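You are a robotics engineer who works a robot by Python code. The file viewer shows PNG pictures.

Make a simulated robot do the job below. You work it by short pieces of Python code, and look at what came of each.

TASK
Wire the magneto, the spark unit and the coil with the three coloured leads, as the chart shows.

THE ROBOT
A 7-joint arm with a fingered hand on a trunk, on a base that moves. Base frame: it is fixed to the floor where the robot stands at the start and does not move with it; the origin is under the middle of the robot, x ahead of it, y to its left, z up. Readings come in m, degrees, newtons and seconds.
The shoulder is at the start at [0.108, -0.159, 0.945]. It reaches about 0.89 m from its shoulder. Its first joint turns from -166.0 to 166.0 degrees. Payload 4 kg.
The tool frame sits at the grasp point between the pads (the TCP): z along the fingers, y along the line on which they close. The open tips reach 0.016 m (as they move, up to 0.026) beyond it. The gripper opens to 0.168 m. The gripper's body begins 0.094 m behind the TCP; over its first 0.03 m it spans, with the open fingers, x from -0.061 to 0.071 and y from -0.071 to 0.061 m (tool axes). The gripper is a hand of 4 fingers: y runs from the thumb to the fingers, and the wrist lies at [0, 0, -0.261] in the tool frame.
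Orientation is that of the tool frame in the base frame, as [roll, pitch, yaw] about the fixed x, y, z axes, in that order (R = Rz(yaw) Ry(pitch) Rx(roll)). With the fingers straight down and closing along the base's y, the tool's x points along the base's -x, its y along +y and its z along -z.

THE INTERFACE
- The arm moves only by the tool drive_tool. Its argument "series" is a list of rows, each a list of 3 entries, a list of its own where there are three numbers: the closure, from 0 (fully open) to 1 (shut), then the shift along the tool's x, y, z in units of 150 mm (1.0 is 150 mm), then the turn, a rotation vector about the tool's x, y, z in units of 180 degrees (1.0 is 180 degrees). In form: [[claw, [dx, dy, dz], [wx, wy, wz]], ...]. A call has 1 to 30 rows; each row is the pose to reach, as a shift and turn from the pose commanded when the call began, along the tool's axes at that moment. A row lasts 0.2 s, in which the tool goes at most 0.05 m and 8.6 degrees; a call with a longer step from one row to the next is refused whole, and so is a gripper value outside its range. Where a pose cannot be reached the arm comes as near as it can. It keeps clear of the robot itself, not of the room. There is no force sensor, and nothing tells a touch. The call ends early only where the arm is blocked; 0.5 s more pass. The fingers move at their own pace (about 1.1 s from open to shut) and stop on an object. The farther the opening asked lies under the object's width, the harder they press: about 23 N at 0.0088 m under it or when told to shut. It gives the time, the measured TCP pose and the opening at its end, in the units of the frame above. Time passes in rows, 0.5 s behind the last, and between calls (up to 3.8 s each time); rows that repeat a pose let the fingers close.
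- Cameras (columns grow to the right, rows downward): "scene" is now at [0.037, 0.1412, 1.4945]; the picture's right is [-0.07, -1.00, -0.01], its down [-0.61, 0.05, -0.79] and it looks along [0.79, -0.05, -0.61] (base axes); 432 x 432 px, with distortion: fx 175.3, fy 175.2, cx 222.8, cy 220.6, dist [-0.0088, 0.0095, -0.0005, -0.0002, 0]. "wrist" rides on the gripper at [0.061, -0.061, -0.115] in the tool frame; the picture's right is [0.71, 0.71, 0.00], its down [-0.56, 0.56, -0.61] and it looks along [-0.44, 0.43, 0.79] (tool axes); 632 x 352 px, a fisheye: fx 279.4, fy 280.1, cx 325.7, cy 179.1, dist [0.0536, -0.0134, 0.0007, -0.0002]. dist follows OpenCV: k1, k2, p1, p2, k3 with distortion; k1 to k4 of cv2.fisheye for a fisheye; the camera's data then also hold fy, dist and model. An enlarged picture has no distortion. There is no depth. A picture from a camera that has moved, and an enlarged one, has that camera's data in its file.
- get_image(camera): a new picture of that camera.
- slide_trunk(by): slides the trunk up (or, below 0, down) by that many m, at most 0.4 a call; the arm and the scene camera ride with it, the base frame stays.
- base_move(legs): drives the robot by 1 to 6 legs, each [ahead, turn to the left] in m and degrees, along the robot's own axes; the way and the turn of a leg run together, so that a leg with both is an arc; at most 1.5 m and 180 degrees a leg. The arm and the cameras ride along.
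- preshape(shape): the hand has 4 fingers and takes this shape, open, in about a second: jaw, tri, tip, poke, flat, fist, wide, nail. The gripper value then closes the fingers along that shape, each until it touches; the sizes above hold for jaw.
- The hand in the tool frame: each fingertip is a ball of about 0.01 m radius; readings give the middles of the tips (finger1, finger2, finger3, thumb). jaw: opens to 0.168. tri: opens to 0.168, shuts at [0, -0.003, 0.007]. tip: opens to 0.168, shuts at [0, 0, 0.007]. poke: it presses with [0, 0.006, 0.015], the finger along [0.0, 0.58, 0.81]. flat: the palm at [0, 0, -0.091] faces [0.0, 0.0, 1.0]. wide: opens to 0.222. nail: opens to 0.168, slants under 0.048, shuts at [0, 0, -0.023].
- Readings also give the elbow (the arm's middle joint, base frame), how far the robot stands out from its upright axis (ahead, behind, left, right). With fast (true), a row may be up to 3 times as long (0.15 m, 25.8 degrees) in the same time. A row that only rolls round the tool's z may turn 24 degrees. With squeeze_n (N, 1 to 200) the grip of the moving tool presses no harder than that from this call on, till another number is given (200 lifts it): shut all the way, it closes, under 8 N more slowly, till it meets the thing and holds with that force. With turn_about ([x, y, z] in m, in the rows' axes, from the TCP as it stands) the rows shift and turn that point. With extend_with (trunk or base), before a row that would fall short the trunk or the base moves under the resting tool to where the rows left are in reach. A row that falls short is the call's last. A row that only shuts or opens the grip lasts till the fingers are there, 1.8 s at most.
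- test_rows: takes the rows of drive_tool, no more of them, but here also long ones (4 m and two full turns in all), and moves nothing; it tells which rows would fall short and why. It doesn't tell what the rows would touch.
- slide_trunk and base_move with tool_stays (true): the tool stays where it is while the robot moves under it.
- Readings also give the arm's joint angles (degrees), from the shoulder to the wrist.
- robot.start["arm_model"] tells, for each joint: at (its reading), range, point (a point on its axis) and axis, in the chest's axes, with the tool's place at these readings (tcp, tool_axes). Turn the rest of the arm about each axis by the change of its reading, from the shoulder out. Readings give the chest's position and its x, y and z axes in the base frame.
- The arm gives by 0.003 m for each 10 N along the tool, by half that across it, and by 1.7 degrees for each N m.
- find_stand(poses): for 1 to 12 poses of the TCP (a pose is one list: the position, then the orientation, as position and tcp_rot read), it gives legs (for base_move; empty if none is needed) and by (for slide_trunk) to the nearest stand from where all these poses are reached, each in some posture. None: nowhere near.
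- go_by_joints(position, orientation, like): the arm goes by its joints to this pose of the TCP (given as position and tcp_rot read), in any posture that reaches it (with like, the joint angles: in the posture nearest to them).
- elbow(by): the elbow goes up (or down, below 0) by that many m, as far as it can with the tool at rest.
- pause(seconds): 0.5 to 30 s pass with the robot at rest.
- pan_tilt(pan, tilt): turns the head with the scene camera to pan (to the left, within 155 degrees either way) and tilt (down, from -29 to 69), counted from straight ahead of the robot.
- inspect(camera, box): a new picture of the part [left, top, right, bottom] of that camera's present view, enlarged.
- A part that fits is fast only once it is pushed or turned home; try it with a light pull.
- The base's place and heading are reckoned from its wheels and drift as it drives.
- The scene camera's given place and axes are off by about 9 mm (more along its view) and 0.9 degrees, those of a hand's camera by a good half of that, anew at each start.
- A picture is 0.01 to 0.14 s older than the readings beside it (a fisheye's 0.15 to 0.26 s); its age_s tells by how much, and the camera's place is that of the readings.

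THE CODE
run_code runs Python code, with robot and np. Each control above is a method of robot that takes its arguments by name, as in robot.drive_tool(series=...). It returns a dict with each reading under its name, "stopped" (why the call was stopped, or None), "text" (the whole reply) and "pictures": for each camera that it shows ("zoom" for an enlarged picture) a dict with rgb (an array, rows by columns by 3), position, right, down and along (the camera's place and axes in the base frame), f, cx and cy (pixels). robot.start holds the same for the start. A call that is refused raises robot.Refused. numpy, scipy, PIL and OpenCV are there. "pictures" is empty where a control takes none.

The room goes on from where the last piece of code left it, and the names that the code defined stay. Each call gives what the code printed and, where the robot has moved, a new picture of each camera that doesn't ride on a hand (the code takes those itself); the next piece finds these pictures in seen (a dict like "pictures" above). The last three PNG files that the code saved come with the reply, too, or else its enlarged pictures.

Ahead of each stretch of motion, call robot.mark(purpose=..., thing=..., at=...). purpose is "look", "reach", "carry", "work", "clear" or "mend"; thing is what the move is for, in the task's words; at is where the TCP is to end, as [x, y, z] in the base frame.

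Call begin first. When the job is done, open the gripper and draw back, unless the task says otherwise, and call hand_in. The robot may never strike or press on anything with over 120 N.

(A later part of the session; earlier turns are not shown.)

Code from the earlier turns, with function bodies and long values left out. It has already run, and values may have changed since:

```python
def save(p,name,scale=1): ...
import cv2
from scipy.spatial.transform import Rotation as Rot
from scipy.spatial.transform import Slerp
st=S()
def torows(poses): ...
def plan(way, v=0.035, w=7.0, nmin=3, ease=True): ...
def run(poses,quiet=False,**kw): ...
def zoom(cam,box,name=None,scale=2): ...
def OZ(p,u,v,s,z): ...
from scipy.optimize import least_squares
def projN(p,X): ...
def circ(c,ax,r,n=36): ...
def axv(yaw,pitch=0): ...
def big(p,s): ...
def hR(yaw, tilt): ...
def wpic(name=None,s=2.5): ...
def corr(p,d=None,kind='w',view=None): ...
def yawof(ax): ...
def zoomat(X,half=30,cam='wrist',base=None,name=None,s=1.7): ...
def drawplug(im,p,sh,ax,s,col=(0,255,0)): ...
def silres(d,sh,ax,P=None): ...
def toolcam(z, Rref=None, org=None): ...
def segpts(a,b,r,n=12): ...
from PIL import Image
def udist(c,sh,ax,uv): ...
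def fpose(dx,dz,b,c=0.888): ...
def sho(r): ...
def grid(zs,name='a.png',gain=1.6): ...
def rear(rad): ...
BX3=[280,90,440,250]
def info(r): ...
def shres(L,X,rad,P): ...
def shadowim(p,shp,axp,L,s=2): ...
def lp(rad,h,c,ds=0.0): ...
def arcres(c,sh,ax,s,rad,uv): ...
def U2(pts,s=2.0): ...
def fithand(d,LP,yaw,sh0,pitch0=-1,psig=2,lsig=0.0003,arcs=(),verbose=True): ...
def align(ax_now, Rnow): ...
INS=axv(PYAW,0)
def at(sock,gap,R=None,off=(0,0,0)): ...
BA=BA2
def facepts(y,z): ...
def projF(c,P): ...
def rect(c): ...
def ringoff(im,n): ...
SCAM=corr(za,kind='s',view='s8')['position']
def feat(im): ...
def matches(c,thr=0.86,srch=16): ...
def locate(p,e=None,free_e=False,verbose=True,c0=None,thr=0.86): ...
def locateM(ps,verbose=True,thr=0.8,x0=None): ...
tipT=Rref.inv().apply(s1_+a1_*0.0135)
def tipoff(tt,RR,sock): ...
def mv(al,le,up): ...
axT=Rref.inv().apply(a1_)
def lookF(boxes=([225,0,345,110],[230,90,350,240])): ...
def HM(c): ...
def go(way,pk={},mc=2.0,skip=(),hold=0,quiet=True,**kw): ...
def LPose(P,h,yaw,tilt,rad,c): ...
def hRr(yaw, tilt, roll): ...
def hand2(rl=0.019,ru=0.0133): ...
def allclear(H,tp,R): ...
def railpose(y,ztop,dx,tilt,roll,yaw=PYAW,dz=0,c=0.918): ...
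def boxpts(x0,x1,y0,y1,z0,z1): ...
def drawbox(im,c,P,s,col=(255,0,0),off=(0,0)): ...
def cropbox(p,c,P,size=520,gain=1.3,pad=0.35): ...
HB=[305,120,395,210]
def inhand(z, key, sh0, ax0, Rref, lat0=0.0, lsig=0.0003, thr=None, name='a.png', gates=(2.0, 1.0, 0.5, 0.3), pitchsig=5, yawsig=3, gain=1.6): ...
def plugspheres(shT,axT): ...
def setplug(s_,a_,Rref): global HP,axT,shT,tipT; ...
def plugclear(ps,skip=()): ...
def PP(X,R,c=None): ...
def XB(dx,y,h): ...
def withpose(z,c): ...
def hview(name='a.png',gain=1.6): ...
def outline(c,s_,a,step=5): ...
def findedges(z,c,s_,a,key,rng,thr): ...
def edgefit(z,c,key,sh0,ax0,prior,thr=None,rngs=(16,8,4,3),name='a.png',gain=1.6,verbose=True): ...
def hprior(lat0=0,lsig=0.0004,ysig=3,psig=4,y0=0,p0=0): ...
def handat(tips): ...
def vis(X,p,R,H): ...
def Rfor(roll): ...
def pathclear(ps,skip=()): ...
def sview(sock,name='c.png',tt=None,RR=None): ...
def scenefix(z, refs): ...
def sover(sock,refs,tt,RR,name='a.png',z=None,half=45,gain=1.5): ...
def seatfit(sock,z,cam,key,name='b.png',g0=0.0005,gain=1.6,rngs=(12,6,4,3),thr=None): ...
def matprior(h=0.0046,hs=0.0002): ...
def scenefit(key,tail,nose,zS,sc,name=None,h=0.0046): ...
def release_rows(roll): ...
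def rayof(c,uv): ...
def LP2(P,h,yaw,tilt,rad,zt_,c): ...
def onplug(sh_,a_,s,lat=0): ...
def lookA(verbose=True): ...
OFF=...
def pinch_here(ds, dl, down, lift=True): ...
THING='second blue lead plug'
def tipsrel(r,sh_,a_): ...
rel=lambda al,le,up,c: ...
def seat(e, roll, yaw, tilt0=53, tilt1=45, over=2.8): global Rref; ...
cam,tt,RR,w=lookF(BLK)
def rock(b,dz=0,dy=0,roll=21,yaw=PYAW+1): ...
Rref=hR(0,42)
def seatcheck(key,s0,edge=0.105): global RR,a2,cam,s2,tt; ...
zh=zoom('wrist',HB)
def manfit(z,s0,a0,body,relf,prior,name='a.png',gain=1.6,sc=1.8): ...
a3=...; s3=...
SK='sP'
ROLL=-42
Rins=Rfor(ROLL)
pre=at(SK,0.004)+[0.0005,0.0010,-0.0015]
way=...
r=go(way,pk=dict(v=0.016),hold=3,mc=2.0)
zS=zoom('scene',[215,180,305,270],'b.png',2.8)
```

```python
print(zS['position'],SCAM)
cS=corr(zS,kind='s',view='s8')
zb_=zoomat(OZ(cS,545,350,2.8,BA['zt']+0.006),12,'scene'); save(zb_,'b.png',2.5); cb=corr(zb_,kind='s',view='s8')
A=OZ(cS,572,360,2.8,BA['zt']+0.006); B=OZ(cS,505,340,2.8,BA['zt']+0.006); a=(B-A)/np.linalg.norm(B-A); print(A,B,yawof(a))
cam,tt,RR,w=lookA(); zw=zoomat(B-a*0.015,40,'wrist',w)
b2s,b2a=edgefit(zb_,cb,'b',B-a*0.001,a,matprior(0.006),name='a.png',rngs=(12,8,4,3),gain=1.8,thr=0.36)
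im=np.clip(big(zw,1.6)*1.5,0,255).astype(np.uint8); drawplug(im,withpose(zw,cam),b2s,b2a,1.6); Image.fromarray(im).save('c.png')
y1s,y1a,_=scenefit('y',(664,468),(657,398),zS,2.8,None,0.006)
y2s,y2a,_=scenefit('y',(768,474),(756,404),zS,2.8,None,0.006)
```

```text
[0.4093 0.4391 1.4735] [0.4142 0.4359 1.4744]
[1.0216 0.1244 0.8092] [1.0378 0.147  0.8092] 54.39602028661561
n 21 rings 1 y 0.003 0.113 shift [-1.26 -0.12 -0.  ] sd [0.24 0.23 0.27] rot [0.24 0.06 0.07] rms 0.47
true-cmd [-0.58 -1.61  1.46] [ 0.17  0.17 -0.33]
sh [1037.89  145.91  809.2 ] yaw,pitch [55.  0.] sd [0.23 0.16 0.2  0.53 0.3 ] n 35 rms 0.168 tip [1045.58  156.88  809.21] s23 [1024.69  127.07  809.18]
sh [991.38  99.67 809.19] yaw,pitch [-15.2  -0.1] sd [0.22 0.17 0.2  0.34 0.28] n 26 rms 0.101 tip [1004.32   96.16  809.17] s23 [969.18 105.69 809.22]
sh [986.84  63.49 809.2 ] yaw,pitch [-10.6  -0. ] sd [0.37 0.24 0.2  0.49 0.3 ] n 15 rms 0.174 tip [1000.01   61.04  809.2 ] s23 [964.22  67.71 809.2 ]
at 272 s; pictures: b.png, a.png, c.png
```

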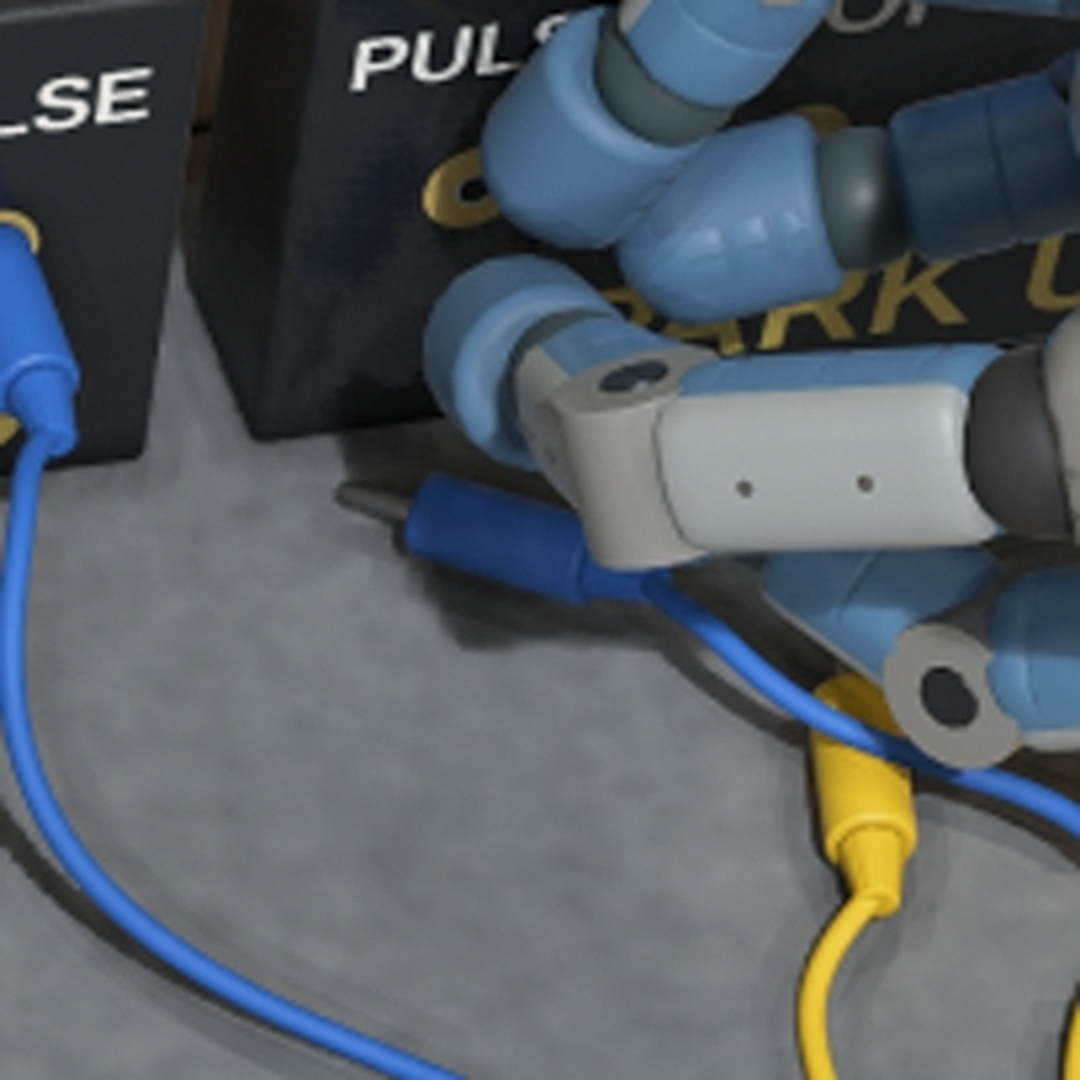

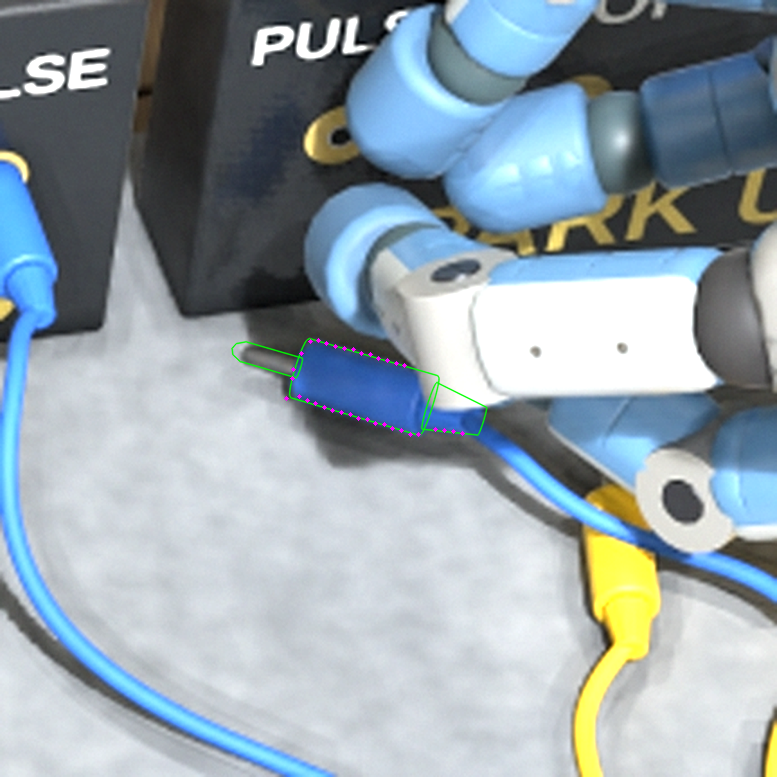

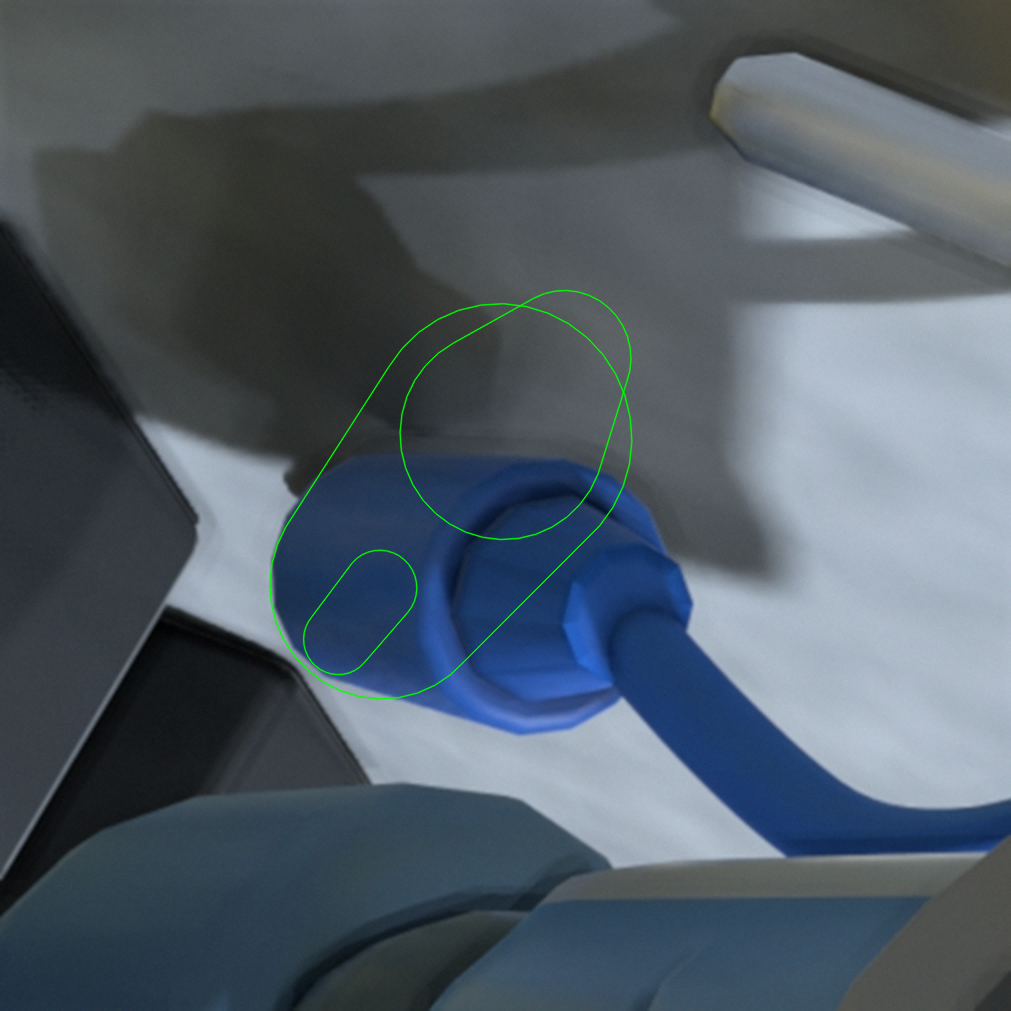

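```python
def jointfit(views,key,s0,a0,prior=lambda s_,a:[],rngs=(1,0.6,0.3,0.2),names=None,thr=0.36):
    x=np.r_[s0*1e3,yawof(a0),np.degrees(np.arcsin(a0[2]))]
    for k in rngs:
        Us=[findedges(z,c,x[:3]*1e-3,axv(*x[3:]),key,max(3,int(rg*k)),thr) for z,c,rg,sg in views]
        def f(x):
            s_,a=x[:3]*1e-3,axv(*x[3:]); out=[]
            for (z,c,rg,sg),U in zip(views,Us):
                if len(U)==0: continue
                mm=np.linalg.norm(s_-c['position'])/c['f']*1e3; gg=max(rg*k*mm/4,sg/2); e=udist(c,s_,a,U)*mm; out.append(np.sign(e)*gg*np.sqrt(np.log1p((e/gg)**2))/sg)
            return np.r_[np.concatenate(out),prior(s_,a)]
        x0=x.copy(); so=least_squares(lambda d:f(x0+d-1),np.ones(5),diff_step=1e-2); x=x0+so.x-1
    s_,a=x[:3]*1e-3,axv(*x[3:]); print('sh',x[:3].round(1),'h',round(x[2]-BA['zt']*1e3,1),'yaw,pitch',x[3:].round(1),'n',[len(U) for U in Us])
    if names:
        for (z,c,rg,sg),n in zip(views,names): im=np.clip(big(z,1.6)*1.5,0,255).astype(np.uint8); drawplug(im,c,s_,a,1.6); Image.fromarray(im).save(n)
    return s_,a
cwz=withpose(zw,cam)
def tri2(c1,uv1,c2,uv2):
    d1,d2=rayof(c1,uv1),rayof(c2,uv2); A=np.c_[d1,-d2]; t=np.linalg.lstsq(A,c2['position']-c1['position'],rcond=None)[0]; P1=c1['position']+d1*t[0]; P2=c2['position']+d2*t[1]; return (P1+P2)/2,np.linalg.norm(P1-P2)
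E_,e1=tri2(cwz,U2([(630,612)],1.6)[0],cb,U2([(645,586)],2.5)[0]); N_,e2=tri2(cwz,U2([(385,575)],1.6)[0],cb,U2([(412,512)],2.5)[0]); print(E_,e1,N_,e2,np.linalg.norm(E_-N_))
a=(N_-E_)/np.linalg.norm(N_-E_)
b2s,b2a=jointfit([(zw,cwz,24,0.2),(zb_,cb,8,0.3)],'b',N_,a,names=['a.png','b.png'])
print('pinch',onplug(b2s,b2a,22)*1e3-[0,0,BA['zt']*1e3],'tip',onplug(b2s,b2a,-13.4)*1e3-[0,0,BA['zt']*1e3])
```

```text
[1.0119 0.1229 0.8158] 0.0002706856992976087 [1.0382 0.1461 0.8085] 0.00023720352535573224 0.035845184065391625
sh [1037.4  144.4  808.9] h 5.8 yaw,pitch [ 41.7 -12.4] n [79, 37]
pinch [1021.3374  130.1496   10.4814] tip [1047.1567  153.1433    2.8778]
at 272 s; pictures: a.png, b.png
```

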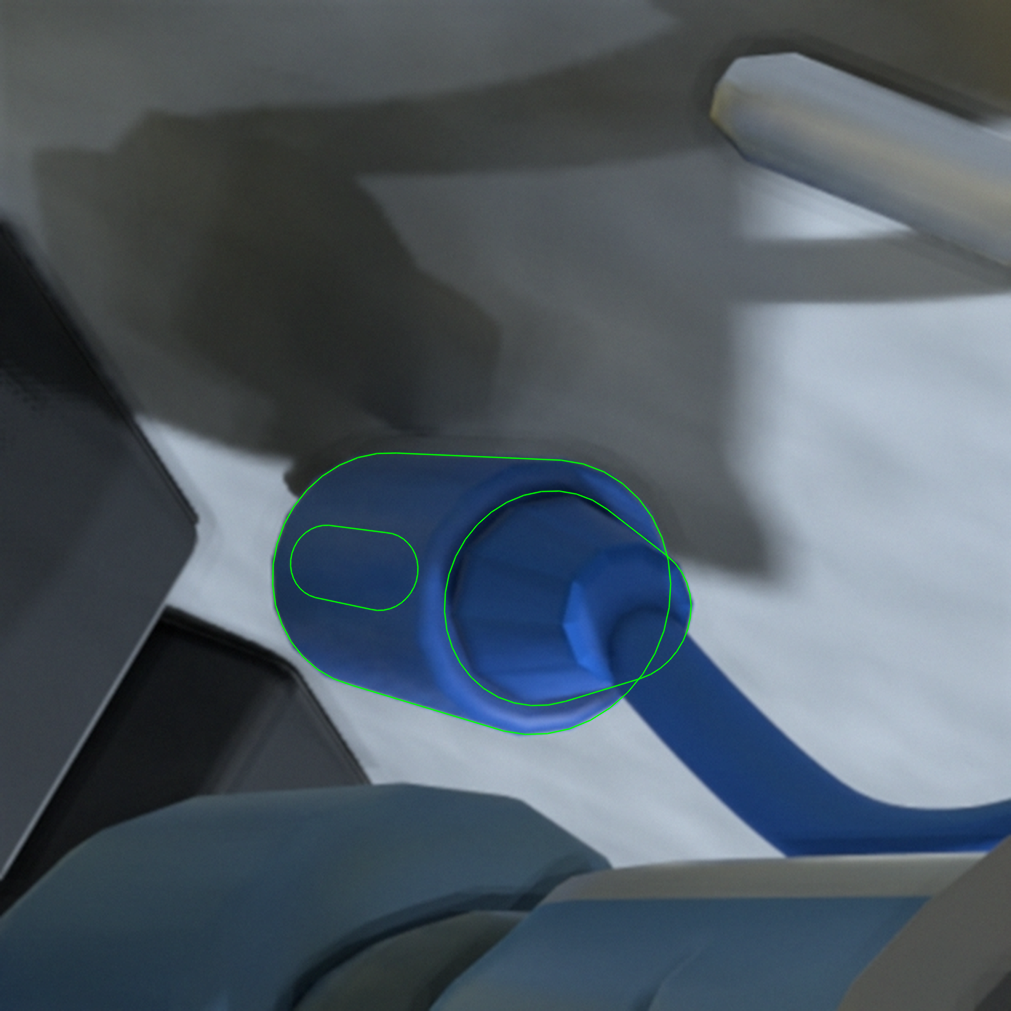

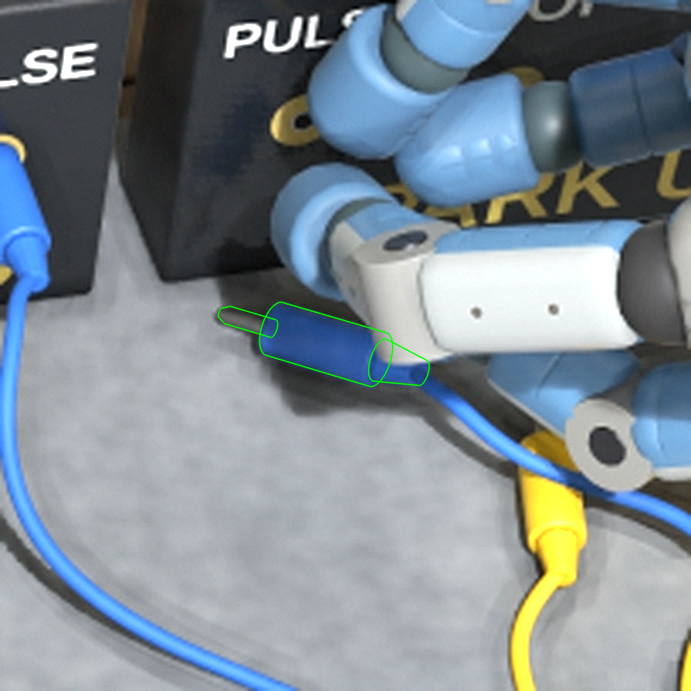

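```python
OBS={'y1':(y1s,y1a),'y2':(y2s,y2a)}
def obsclear(H,p,R,obs=None):
    obs=OBS if obs is None else obs; P=R.apply(H[:,:3])+p; out={}
    for n,(s_,a) in obs.items():
        S=np.vstack([segpts(s_-a*0.023,s_-a*0.002,0.006,8),segpts(s_,s_+a*0.0115,0.002,6),segpts(s_-a*0.034,s_-a*0.027,0.004,3)])
        out[n]=round(float((np.linalg.norm(P[:,None]-S[None,:,:3],axis=2)-H[:,3:4]-S[None,:,3]).min())*1e3,1)
    return out
def tipsat(rad,z=6.5,ru=None): ru=ru or rad; return np.array([[rad,0,z],[0,rad,z],[-ru,0,z],[0,-ru,z]])*1e-3
def GP(X,yaw,tilt,roll,rad,z,c): R=hRr(yaw,tilt,roll); return (X-OFF-R.apply(np.array([rad/2,rad/2,z])*1e-3),R,c)
Xp=onplug(b2s,b2a,22); Ho=handat(tipsat(23))
for yaw in (30,36,41):
  for tilt in (40,46,52):
    for roll in (0,10):
        X=Xp.copy(); X[2]=max(X[2],BA['zt']+0.0098+0.0162*np.sin(np.radians(roll)))
        p,R,c=GP(X,yaw,tilt,roll,23,6.5,0.84); p=p+OFF
        d={k:float(v) for k,v in allclear(Ho,p,R).items() if k!='table'}
        print(yaw,tilt,roll,d,obsclear(Ho,p,R),robot.test_rows(series=torows([(p,R,c)]))['text'][:60].split('\n')[0])
```

```text
30 40 0 {'sp': -5.4, 'blue': 0.6} {'y1': 6.7, 'y2': 12.3} every row is in reach
30 40 10 {'sp': -0.2, 'blue': 9.3} {'y1': 11.5, 'y2': 20.5} every row is in reach
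30 46 0 {'sp': -0.2, 'blue': 7.4} {'y1': 4.4, 'y2': 6.6} every row is in reach
30 46 10 {'sp': 2.0, 'blue': 14.9} {'y1': 9.2, 'y2': 14.8} every row is in reach
30 52 0 {'sp': 2.0, 'blue': 14.2} {'y1': 2.4, 'y2': 1.1} every row is in reach
30 52 10 {'sp': 4.4} {'y1': 6.9, 'y2': 9.1} every row is in reach
36 40 0 {'sp': -8.2, 'blue': -2.3} {'y1': 9.4, 'y2': 14.1} every row is in reach
36 40 10 {'sp': 0.2, 'blue': 9.1} {'y1': 13.5, 'y2': 22.3} every row is in reach
36 46 0 {'sp': -1.9, 'blue': 4.0} {'y1': 7.3, 'y2': 8.3} every row is in reach
36 46 10 {'sp': 2.3, 'blue': 13.2} {'y1': 11.3, 'y2': 16.8} every row is in reach
36 52 0 {'sp': 1.7, 'blue': 10.4} {'y1': 5.6, 'y2': 2.5} every row is in reach
36 52 10 {'sp': 4.6, 'blue': 18.4} {'y1': 9.3, 'y2': 11.6} every row is in reach
41 40 0 {'sp': -10.1, 'blue': -3.8} {'y1': 11.8, 'y2': 15.8} every row is in reach
41 40 10 {'sp': -0.5, 'blue': 9.6} {'y1': 15.2, 'y2': 23.8} every row is in reach
41 46 0 {'sp': -4.3, 'blue': 1.5} {'y1': 10.0, 'y2': 10.1} every row is in reach
41 46 10 {'sp': 2.7, 'blue': 12.2} {'y1': 10.6, 'y2': 18.1} every row is in reach
41 52 0 {'sp': 1.5, 'blue': 7.4} {'y1': 8.4, 'y2': 4.6} every row is in reach
41 52 10 {'sp': 4.9, 'blue': 16.8} {'y1': 6.5, 'y2': 12.5} every row is in reach
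at 272 s; pictures: scene
```

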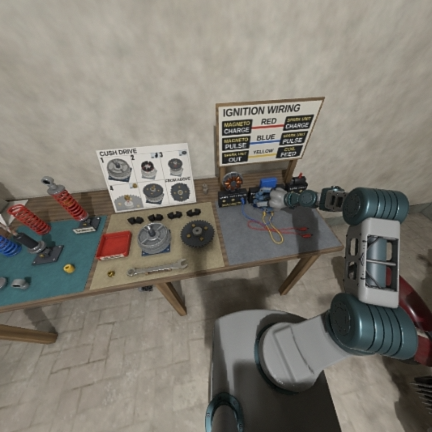

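```python
HOLD=None; OFF=np.array([-0.0005,-0.0008,0.0014]); THING='second blue lead plug'
hov=GP(Xp+[-0.004,0,0.017],41,50,7,23,6.5,0.838)
way=[(st.p+[-0.016,0.001,0.008],hRr(10,45,-24),0.87),GP(Xp+[-0.010,0,0.030],32,49,-2,23,6.5,0.845),hov]
ps=plan(way,v=0.012); print([obsclear(HM(c),p,R) for p,R,c in ps][::2])
robot.mark(purpose='mend',thing=THING,at=list(hov[0]))
r=go(way,pk=dict(v=0.012),hold=2,mc=2.0,squeeze_n=200)
cam,tt,RR,w=lookA(); zw=zoom('wrist',BX3); cwz=withpose(zw,cam); zb_=zoomat(Xp,12,'scene'); cb=corr(zb_,kind='s',view='s8')
for z,c,n,k in ((zw,cwz,'a.png',1.7),(zb_,cb,'b.png',2.2)): im=np.clip(big(z,k)*1.5,0,255).astype(np.uint8); drawplug(im,c,b2s,b2a,k); Image.fromarray(im).save(n)
save(w,'c.png',2)
```

```text
[{'y1': 14.9, 'y2': 23.7}, {'y1': 22.3, 'y2': 27.5}, {'y1': 23.1, 'y2': 27.7}, {'y1': 24.0, 'y2': 28.0}, {'y1': 23.2, 'y2': 26.9}, {'y1': 18.9, 'y2': 24.3}]
rows 11 clearance (np.float64(5.3), 'sp', 10)
274.7 err [-1.  -2.2 -0.1] rot [-0.1  0.2 -0.3] w 0.0264 h [27.7 22.5 49.2 51.8] [[22.7, 0.3, 6.9], [0.9, 23.8, 7.5], [-23.1, 0.6, 5.2], [0.3, -22.0, 6.6]]
n 19 rings 1 y 0.06 0.128 shift [0.35 0.47 0.77] sd [0.26 0.26 0.2 ] rot [ 0.07  0.04 -0.08] rms 0.62
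true-cmd [-1.28 -0.4   0.19] [ 0.16  0.27 -0.27]
at 275 s; pictures: scene, a.png, b.png, c.png
```

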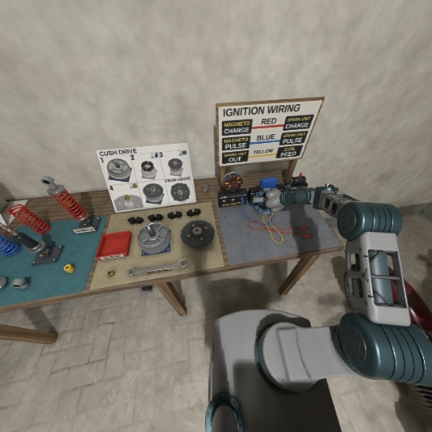

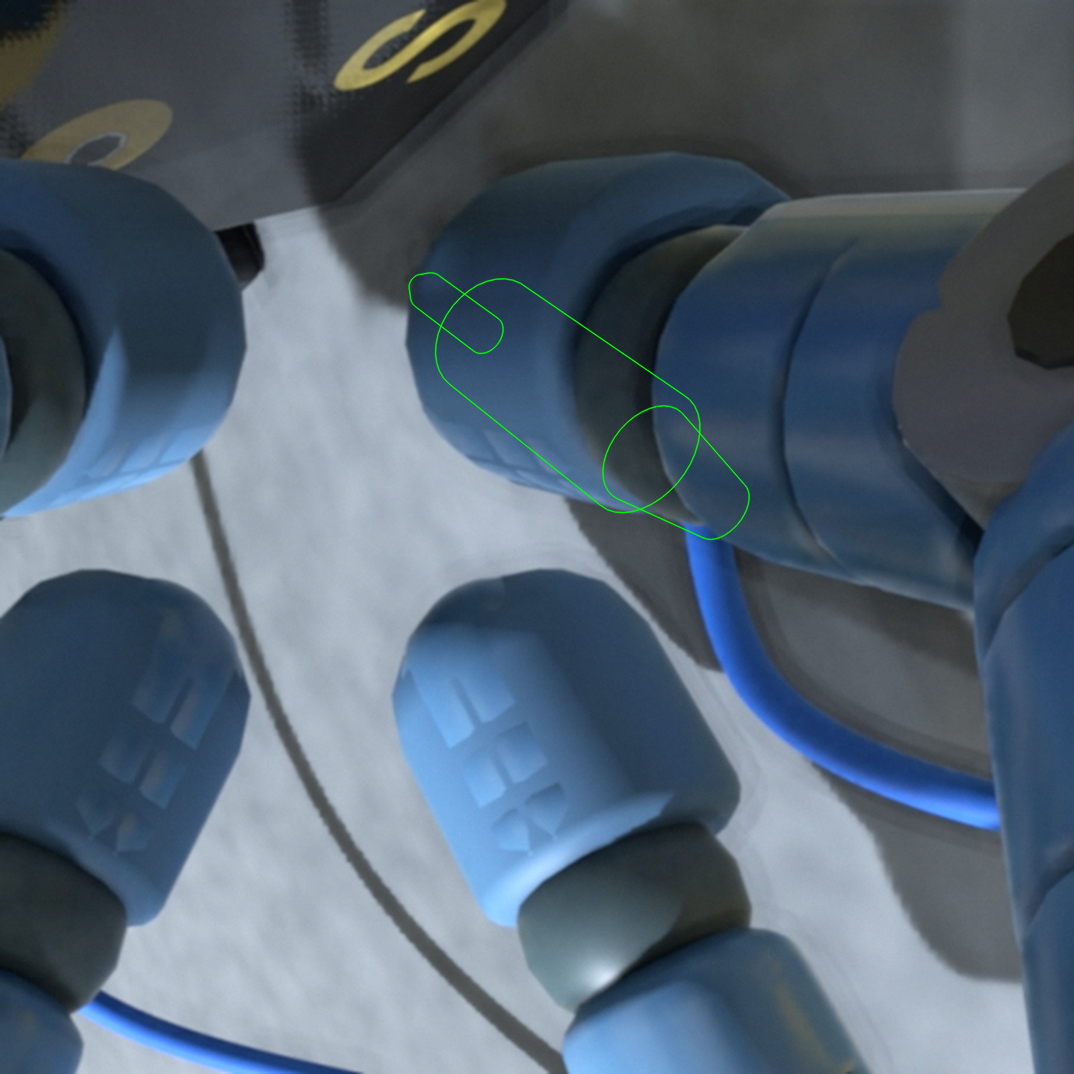

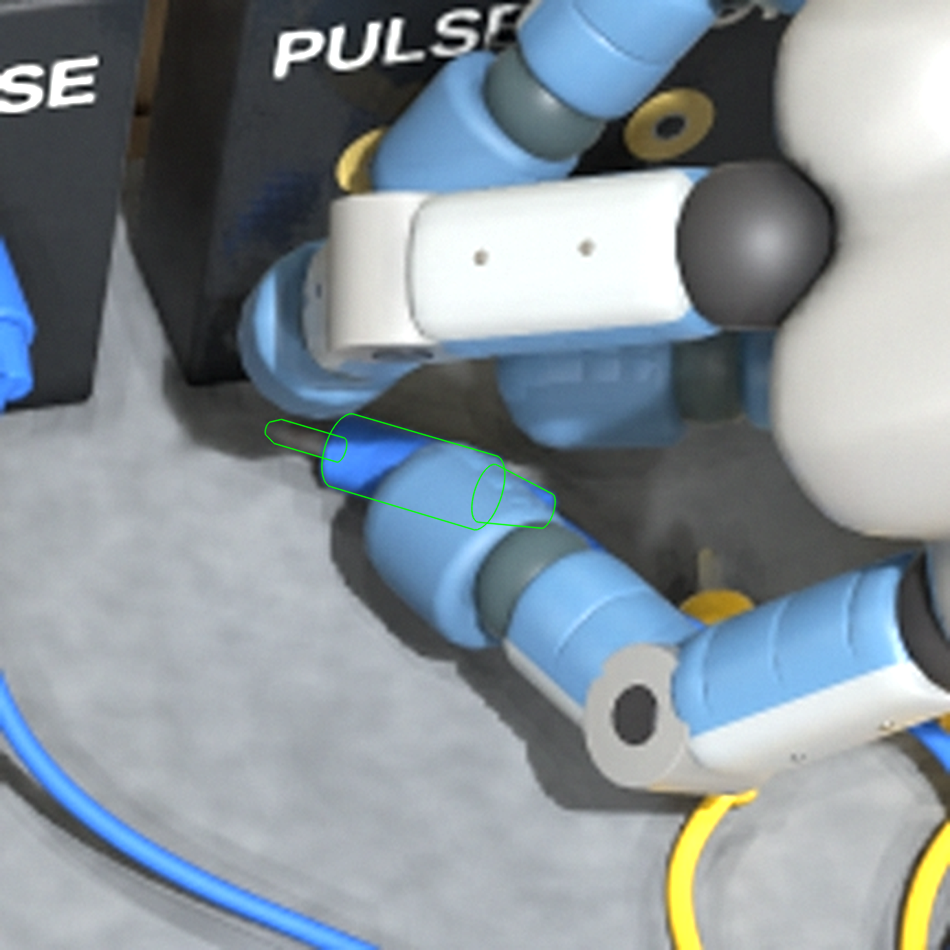

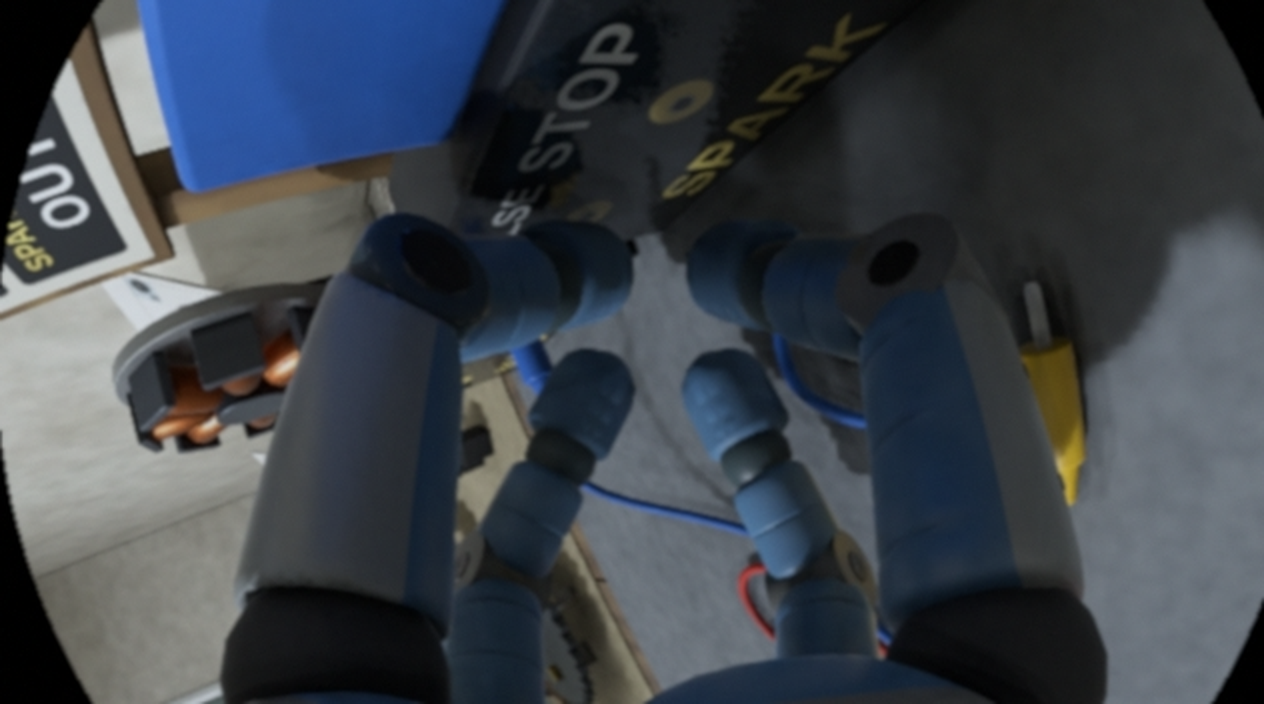

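```python
OFF=np.array([-0.001,-0.0009,0.0016])
X=Xp.copy(); X[2]=BA['zt']+0.0122
robot.mark(purpose='reach',thing=THING,at=list(GP(X,41,50,7,19.5,6,0)[0]))
r=go([GP(X+[-0.0005,0,0.008],41,50,7,23,6.5,0.838),GP(X,41,50,7,23,6.5,0.838)],pk=dict(v=0.006),hold=2,mc=1.0,skip=('table',))
cam,tt,RR,w=lookA(); zw=zoom('wrist',BX3); cwz=withpose(zw,cam); zb_=zoomat(Xp,12,'scene'); cb=corr(zb_,kind='s',view='s8')
b2s,b2a=jointfit([(zw,cwz,16,0.2),(zb_,cb,5,0.5)],'b',b2s,b2a,prior=lambda s_,a:[(s_[2]-BA['zt']-0.0058)/0.0004],names=['a.png','b.png'])
Xp=onplug(b2s,b2a,22)
for t in r['fingertips'][:2]: X=tt+RR.apply(t); print(((X-Xp)@np.array([b2a,np.cross([0,0,1],axv(yawof(b2a),0)),[0,0,1]]).T*1e3).round(1),round((X[2]-BA['zt'])*1e3,1))
print('mid',((tt+RR.apply([0.0115,0.0115,0.0065])-Xp)@np.array([b2a,np.cross([0,0,1],axv(yawof(b2a),0)),[0,0,1]]).T*1e3).round(1))
```

```text
rows 5 clearance (np.float64(0.8), 'sp', 4)
Traceback (most recent call last):
  File "code189", line 4, in <module>
    r=go([GP(X+[-0.0005,0,0.008],41,50,7,23,6.5,0.838),GP(X,41,50,7,23,6.5,0.838)],pk=dict(v=0.006),hold=2,mc=1.0,skip=('table',))
  File "code130", line 15, in go
    if cl[0]<mc: raise RuntimeError('too close %s'%(cl,))
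                 ^^^^^^^^^^^^^^^^^^^^^^^^^^^^^^^^^^^^^^^^
RuntimeError: too close (np.float64(0.8), 'sp', 4)
at 275 s; pictures: none, as the robot has not moved
```

```python
r=go([GP(X+[-0.0005,0,0.008],41,50,7,23,6.5,0.838),GP(X,41,50,7,23,6.5,0.842)],pk=dict(v=0.006),hold=2,mc=0.0,skip=('table',))
cam,tt,RR,w=lookA(); zw=zoom('wrist',BX3); cwz=withpose(zw,cam); zb_=zoomat(Xp,12,'scene'); cb=corr(zb_,kind='s',view='s8')
b2s,b2a=jointfit([(zw,cwz,16,0.2),(zb_,cb,5,0.5)],'b',b2s,b2a,prior=lambda s_,a:[(s_[2]-BA['zt']-0.0058)/0.0004],names=['a.png','b.png'])
Xp=onplug(b2s,b2a,22); FR=np.array([axv(yawof(b2a),0),np.cross([0,0,1],axv(yawof(b2a),0)),[0,0,1]]).T
for t in r['fingertips'][:2]: X=tt+RR.apply(t); print(((X-Xp)@FR*1e3).round(1),round((X[2]-BA['zt'])*1e3,1))
print('mid',((tt+RR.apply([0.01135,0.01135,0.0065])-Xp)@FR*1e3).round(1))
```

```text
rows 5 clearance (np.float64(1.1), 'sp', 2)
276.1 err [ 0.6 -1.6  0.2] rot [-0.1  0.2 -0.3] w 0.0264 h [12.5  7.3 34.  36.6] [[22.7, 0.3, 6.9], [0.9, 23.8, 7.5], [-23.1, 0.6, 5.2], [0.3, -22.0, 6.6]]
n 19 rings 1 y 0.06 0.245 shift [-0.59 -0.29  0.11] sd [0.21 0.2  0.19] rot [ 0.1   0.07 -0.03] rms 0.69
true-cmd [-0.81 -1.28  0.6 ] [ 0.16  0.27 -0.27]
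sh [1038.4  144.5  808.7] h 5.5 yaw,pitch [ 42.  -11.8] n [49, 23]
[ -0.9 -15.4   2.8] 12.8
[-0.5 16.3 -2.2] 7.8
mid [-0.7  0.4  1.4]
at 276 s; pictures: scene, a.png, b.png
```

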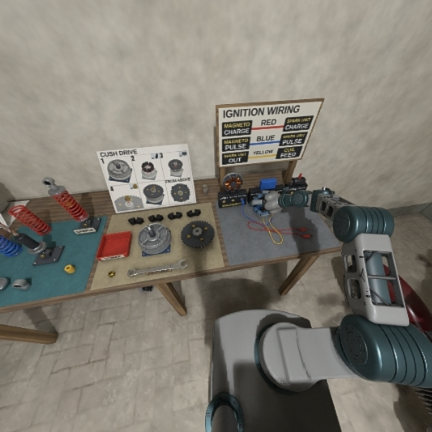

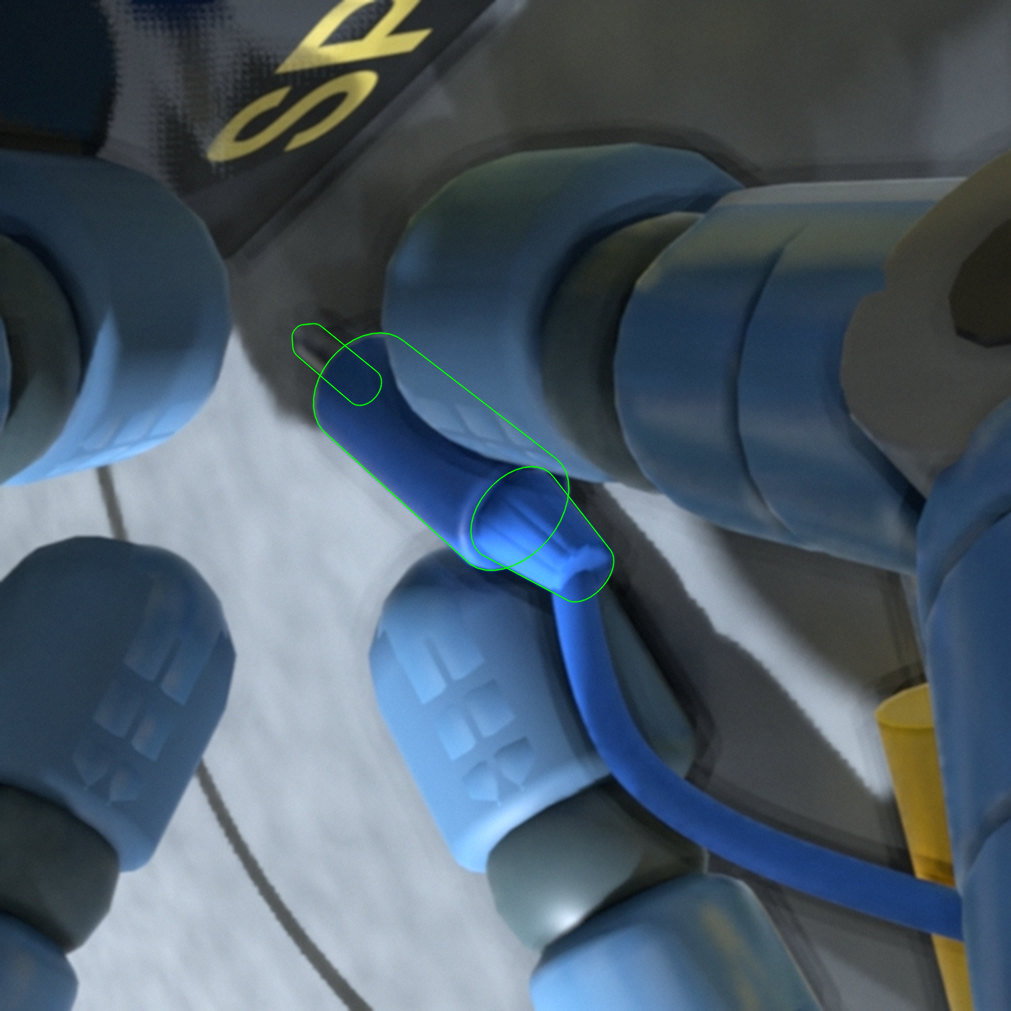

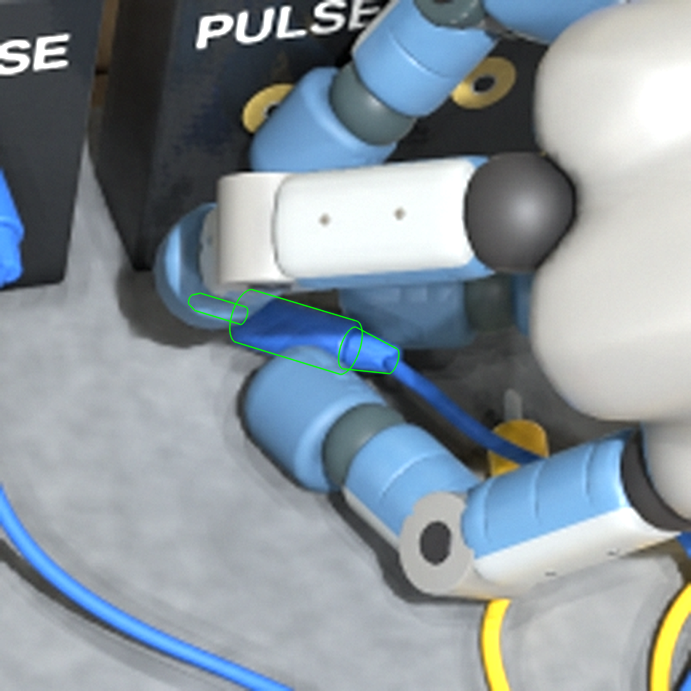

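```python
p0=st.p.copy(); R0=st.R
rel=lambda al,le,up,c:(p0+FR@np.array([al,le,up])*1e-3,R0,c)
r=run([rel(0,0,-1.6,0.862)],quiet=True,squeeze_n=200)
r=run([rel(0,0,-3.0,0.89),rel(0,0,-3.7,0.918)],quiet=True,squeeze_n=4); info(r); zs=[zoom('wrist',BX3)]
robot.mark(purpose='carry',thing=THING,at=list(rel(-4,2,14,0)[0]))
r=run([rel(*d,0.918) for d in ((0,0,-1.8),(-0.3,0.2,1.5),(-1.5,0.8,6),(-3,1.5,11),(-4,2,14),(-4,2,14))],quiet=True); info(r); zs.append(zoom('wrist',BX3)); grid(zs,'b.png')
Rref=hR(0,62); zh=zoom('wrist',HB); LP=Rref.apply(np.mean(r['fingertips'][:2],axis=0)); print('lower pair',LP*1e3)
s1,a1=edgefit(zh,toolcam(zh,Rref),'b',LP+np.array([22.3,-0.3,-1])*1e-3,axv(0,0),hprior(-0.0003,0.0006,3,4,0,0),name='a.png',rngs=(30,16,8,4,3))
```

```text
282.2 err [-0.3  0.4  0.8] rot [-0.1  0.2 -0.4] w 0.02 h [12.3  8.6 28.3 30.7] [[18.2, 0.1, 5.6], [0.4, 18.8, 5.9], [-14.0, -0.4, 3.9], [0.1, -15.7, 5.0]]
283.9 err [ 0.8 -1.1 -0.4] rot [-0.1  0.2 -0.4] w 0.02 h [28.8 25.1 44.8 47.2] [[18.2, 0.1, 5.6], [0.4, 18.8, 5.9], [-14.0, -0.4, 3.9], [0.1, -15.7, 5.0]]
lower pair [ -1.1474   0.1061 -14.4058]
sh [ 22.51  -0.52 -15.3 ] yaw,pitch [-0.5  3.7] sd [0.57 0.37 0.25 0.53 0.55] n 67 rms 0.036 tip [ 35.89  -0.64 -14.44] s23 [ -0.44  -0.31 -16.77]
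at 285 s; pictures: scene, b.png, a.png
```

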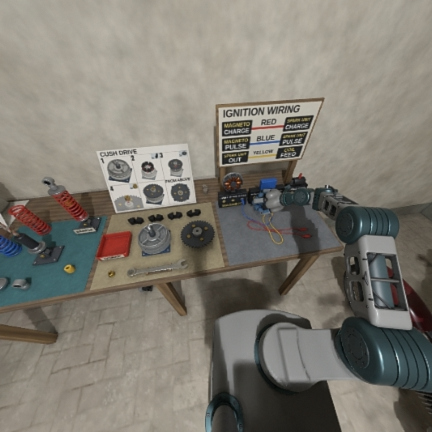

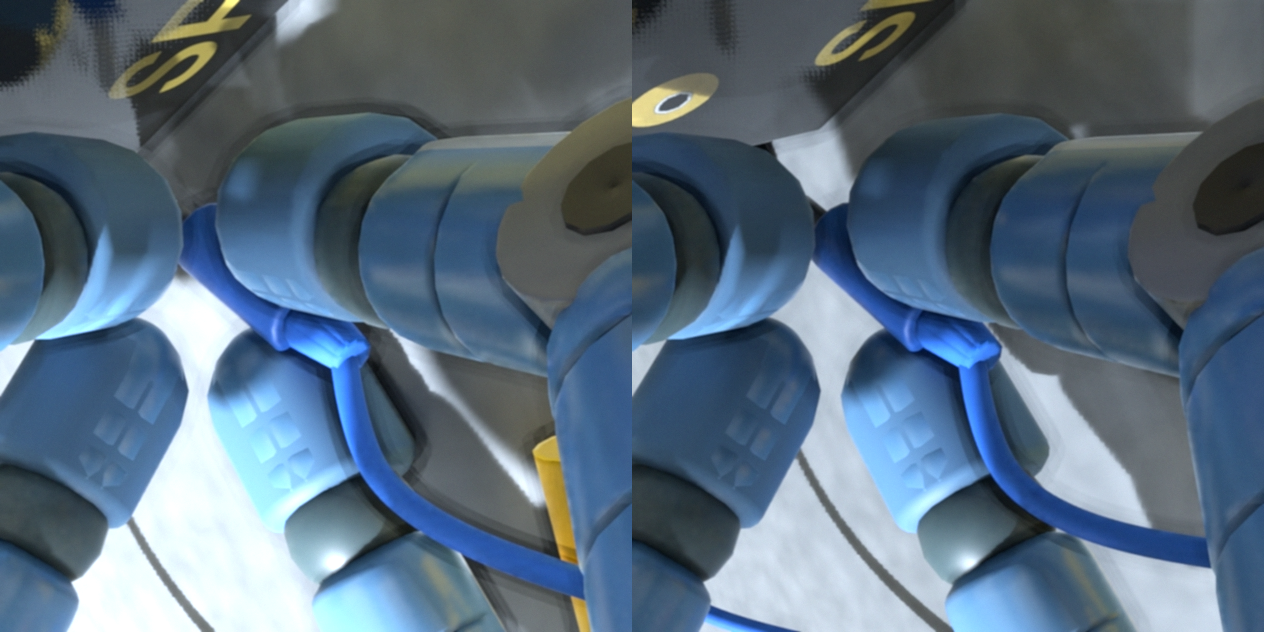

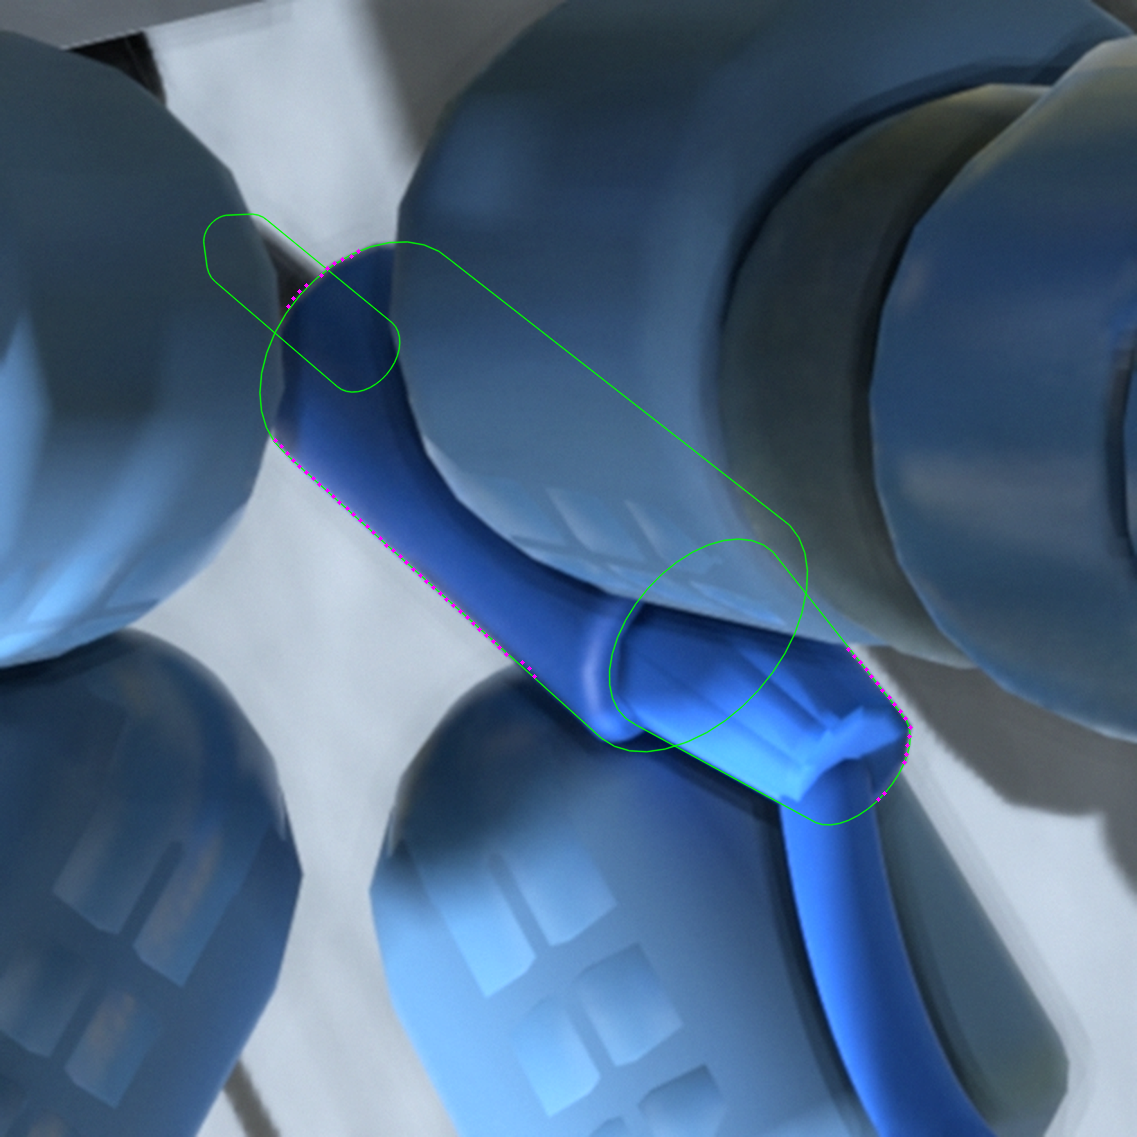

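```python
Rref=hR(0,58.3); Rq=Rref*hR(0,62).inv(); s1,a1=Rq.apply(s1),Rq.apply(a1); print(s1*1e3,yawof(a1),np.degrees(np.arcsin(a1[2])))
setplug(s1,a1,Rref); AXP=shT-axT*0.0235; HH=handat(np.array(r['fingertips'])); HOLD=np.vstack([HH,HP]); SK='sP'
for roll in (-20,-30,-38):
    R=Rfor(roll); p=at(SK,0.002,R); tip=p+R.apply(tipT); a=R.apply(axT)
    print(roll,[vis(tip-a*s*1e-3,p,R,HH) for s in (-2,0,7,13)],allclear(HH,at(SK,-0.0134,R),R),obsclear(HH,p,R),robot.test_rows(series=torows([(p,R,st.c)]))['text'][:22])
```

```text
[ 21.4797  -0.5216 -16.722 ] -0.5184318625946909 -0.027533517740039943
-20 [-0.6, -1.1, -1.4, 0.3] {'sp': np.float64(0.8), 'blue': np.float64(16.7)} {'y1': 13.9, 'y2': 25.7} every row is in reach

-30 [3.6, 3.1, 2.4, 0.5] {'table': np.float64(18.1), 'sp': np.float64(0.8), 'blue': np.float64(19.4)} {'y1': 7.0, 'y2': 23.1} every row is in reach

-38 [6.8, 6.3, 3.1, -0.8] {'table': np.float64(13.1), 'sp': np.float64(0.8)} {'y1': 1.6, 'y2': 22.7} every row is in reach
at 287 s; pictures: scene
```

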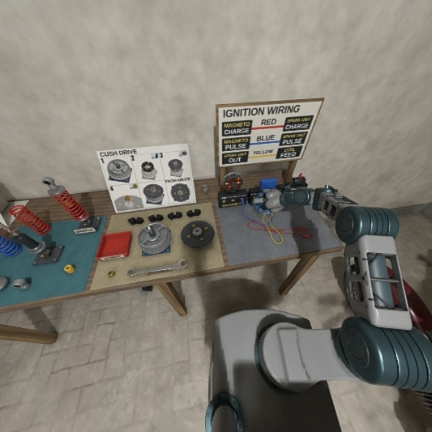

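```python
def sover(sock,refs,tt,RR,name='a.png',z=None,half=45,gain=1.5):
    z=z or zoomat(BA['L'][sock]+[0,0.02,0],20,'scene'); c=scenefix(z,refs); u,v=projN(c,BA['L'][sock][None])[0]; half=27; s=13; x0,y0=int(u-half),int(v-half+6)
    crop=z['rgb'][y0:y0+2*half,x0:x0+2*half]; A=np.clip(np.array(Image.fromarray(crop).resize((2*half*s,2*half*s),Image.BICUBIC)).astype(float)*gain,0,255).astype(np.uint8); B=A.copy()
    c2=dict(c); c2['cx']=c['cx']-x0; c2['cy']=c['cy']-y0
    drawplug(B,c2,tt+RR.apply(shT),RR.apply(axT),s)
    for rad in (0.0022,0.0072):
        uv=(projN(c2,circ(BA['L'][sock],INS,rad))+.5)*s-.5; cv2.polylines(B,[(uv*16).astype(np.int32)],True,(255,0,0),1,cv2.LINE_AA,4)
    Image.fromarray(np.hstack([A,B])).save(name); return c2,s
_scenefix0=scenefix
def scenefix(z,refs):
    c=corr(z,kind='s',view='s8')
    if not refs: return c
    return _scenefix0(z,refs)
ROLL=-30; Rins=Rfor(ROLL); pre=at(SK,0.0035)+[0.0005,0.0012,-0.0012]; X0=st.p+st.R.apply(AXP); sl=Slerp([0,1],Rot.concatenate([st.R,Rins]))
way=[PP(X0+[-0.006,0.001,0.012],sl(0.3)),PP(XB(-48,0.1358,45),sl(0.75)),(pre-INS*0.005,Rins,st.c),(pre,Rins,st.c)]
ps=plan(way,v=0.010); print([obsclear(HOLD,p,R) for p,R,c in ps][::3])
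robot.mark(purpose='carry',thing='second blue lead plug to spark unit PULSE',at=list(pre))
r=go(way,pk=dict(v=0.010),hold=3,mc=2.0)
def check(key,refs=(),fit=True,gain=1.6):
    global cam,tt,RR,w,zh,s1,a1
    zh=zoom('wrist',HB)
    if fit:
        s1,a1=edgefit(zh,toolcam(zh,Rref),key,s1,a1,hprior((s1-a1*0.023)[1],0.0003,0.7,0.7,yawof(a1),np.degrees(np.arcsin(a1[2]))),name='b.png',rngs=(10,6,4,3),gain=gain); setplug(s1,a1,Rref)
    else:
        im=np.clip(big(zh,1.8).astype(float)*gain,0,255).astype(np.uint8); drawplug(im,toolcam(zh,Rref),s1,a1,1.8); Image.fromarray(im).save('b.png')
    cam,tt,RR,w=lookA(); o=tipoff(tt,RR,SK); sover(SK,list(refs),tt,RR,'a.png'); return o
o=check('b',['mC'])
```

```text
[{'y1': 20.2, 'y2': 23.3}, {'y1': 20.0, 'y2': 19.6}, {'y1': 16.6, 'y2': 18.6}, {'y1': 6.8, 'y2': 23.7}]
rows 11 clearance (np.float64(2.9), 'sp', 10)
289.8 err [-1.  -2.5 -0.1] rot [-0.2 -0.  -0. ] w 0.02 h [39.4 51.7 68.5 58.3] [[18.2, 0.1, 5.6], [0.4, 18.8, 5.9], [-14.0, -0.4, 3.9], [0.1, -15.7, 5.0]]
sh [ 21.57  -0.51 -16.68] yaw,pitch [-0.5  0.1] sd [0.3  0.22 0.17 0.32 0.3 ] n 68 rms 0.041 tip [ 34.97  -0.61 -16.66] s23 [ -1.43  -0.33 -16.72]
n 29 rings 2 y 0.027 0.271 shift [-0.03 -0.94  0.63] sd [0.24 0.12 0.27] rot [0.04 0.15 0.07] rms 0.5
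true-cmd [-0.86 -1.01  1.52] [-0.16  0.14  0.06]
tip along,left,up [-3.82  0.17  0.28] yaw,pitch err 0.1 -0.0
ring offs px [[-1.5, -1.88]] f 1893
at 293 s; pictures: scene, b.png, a.png
```

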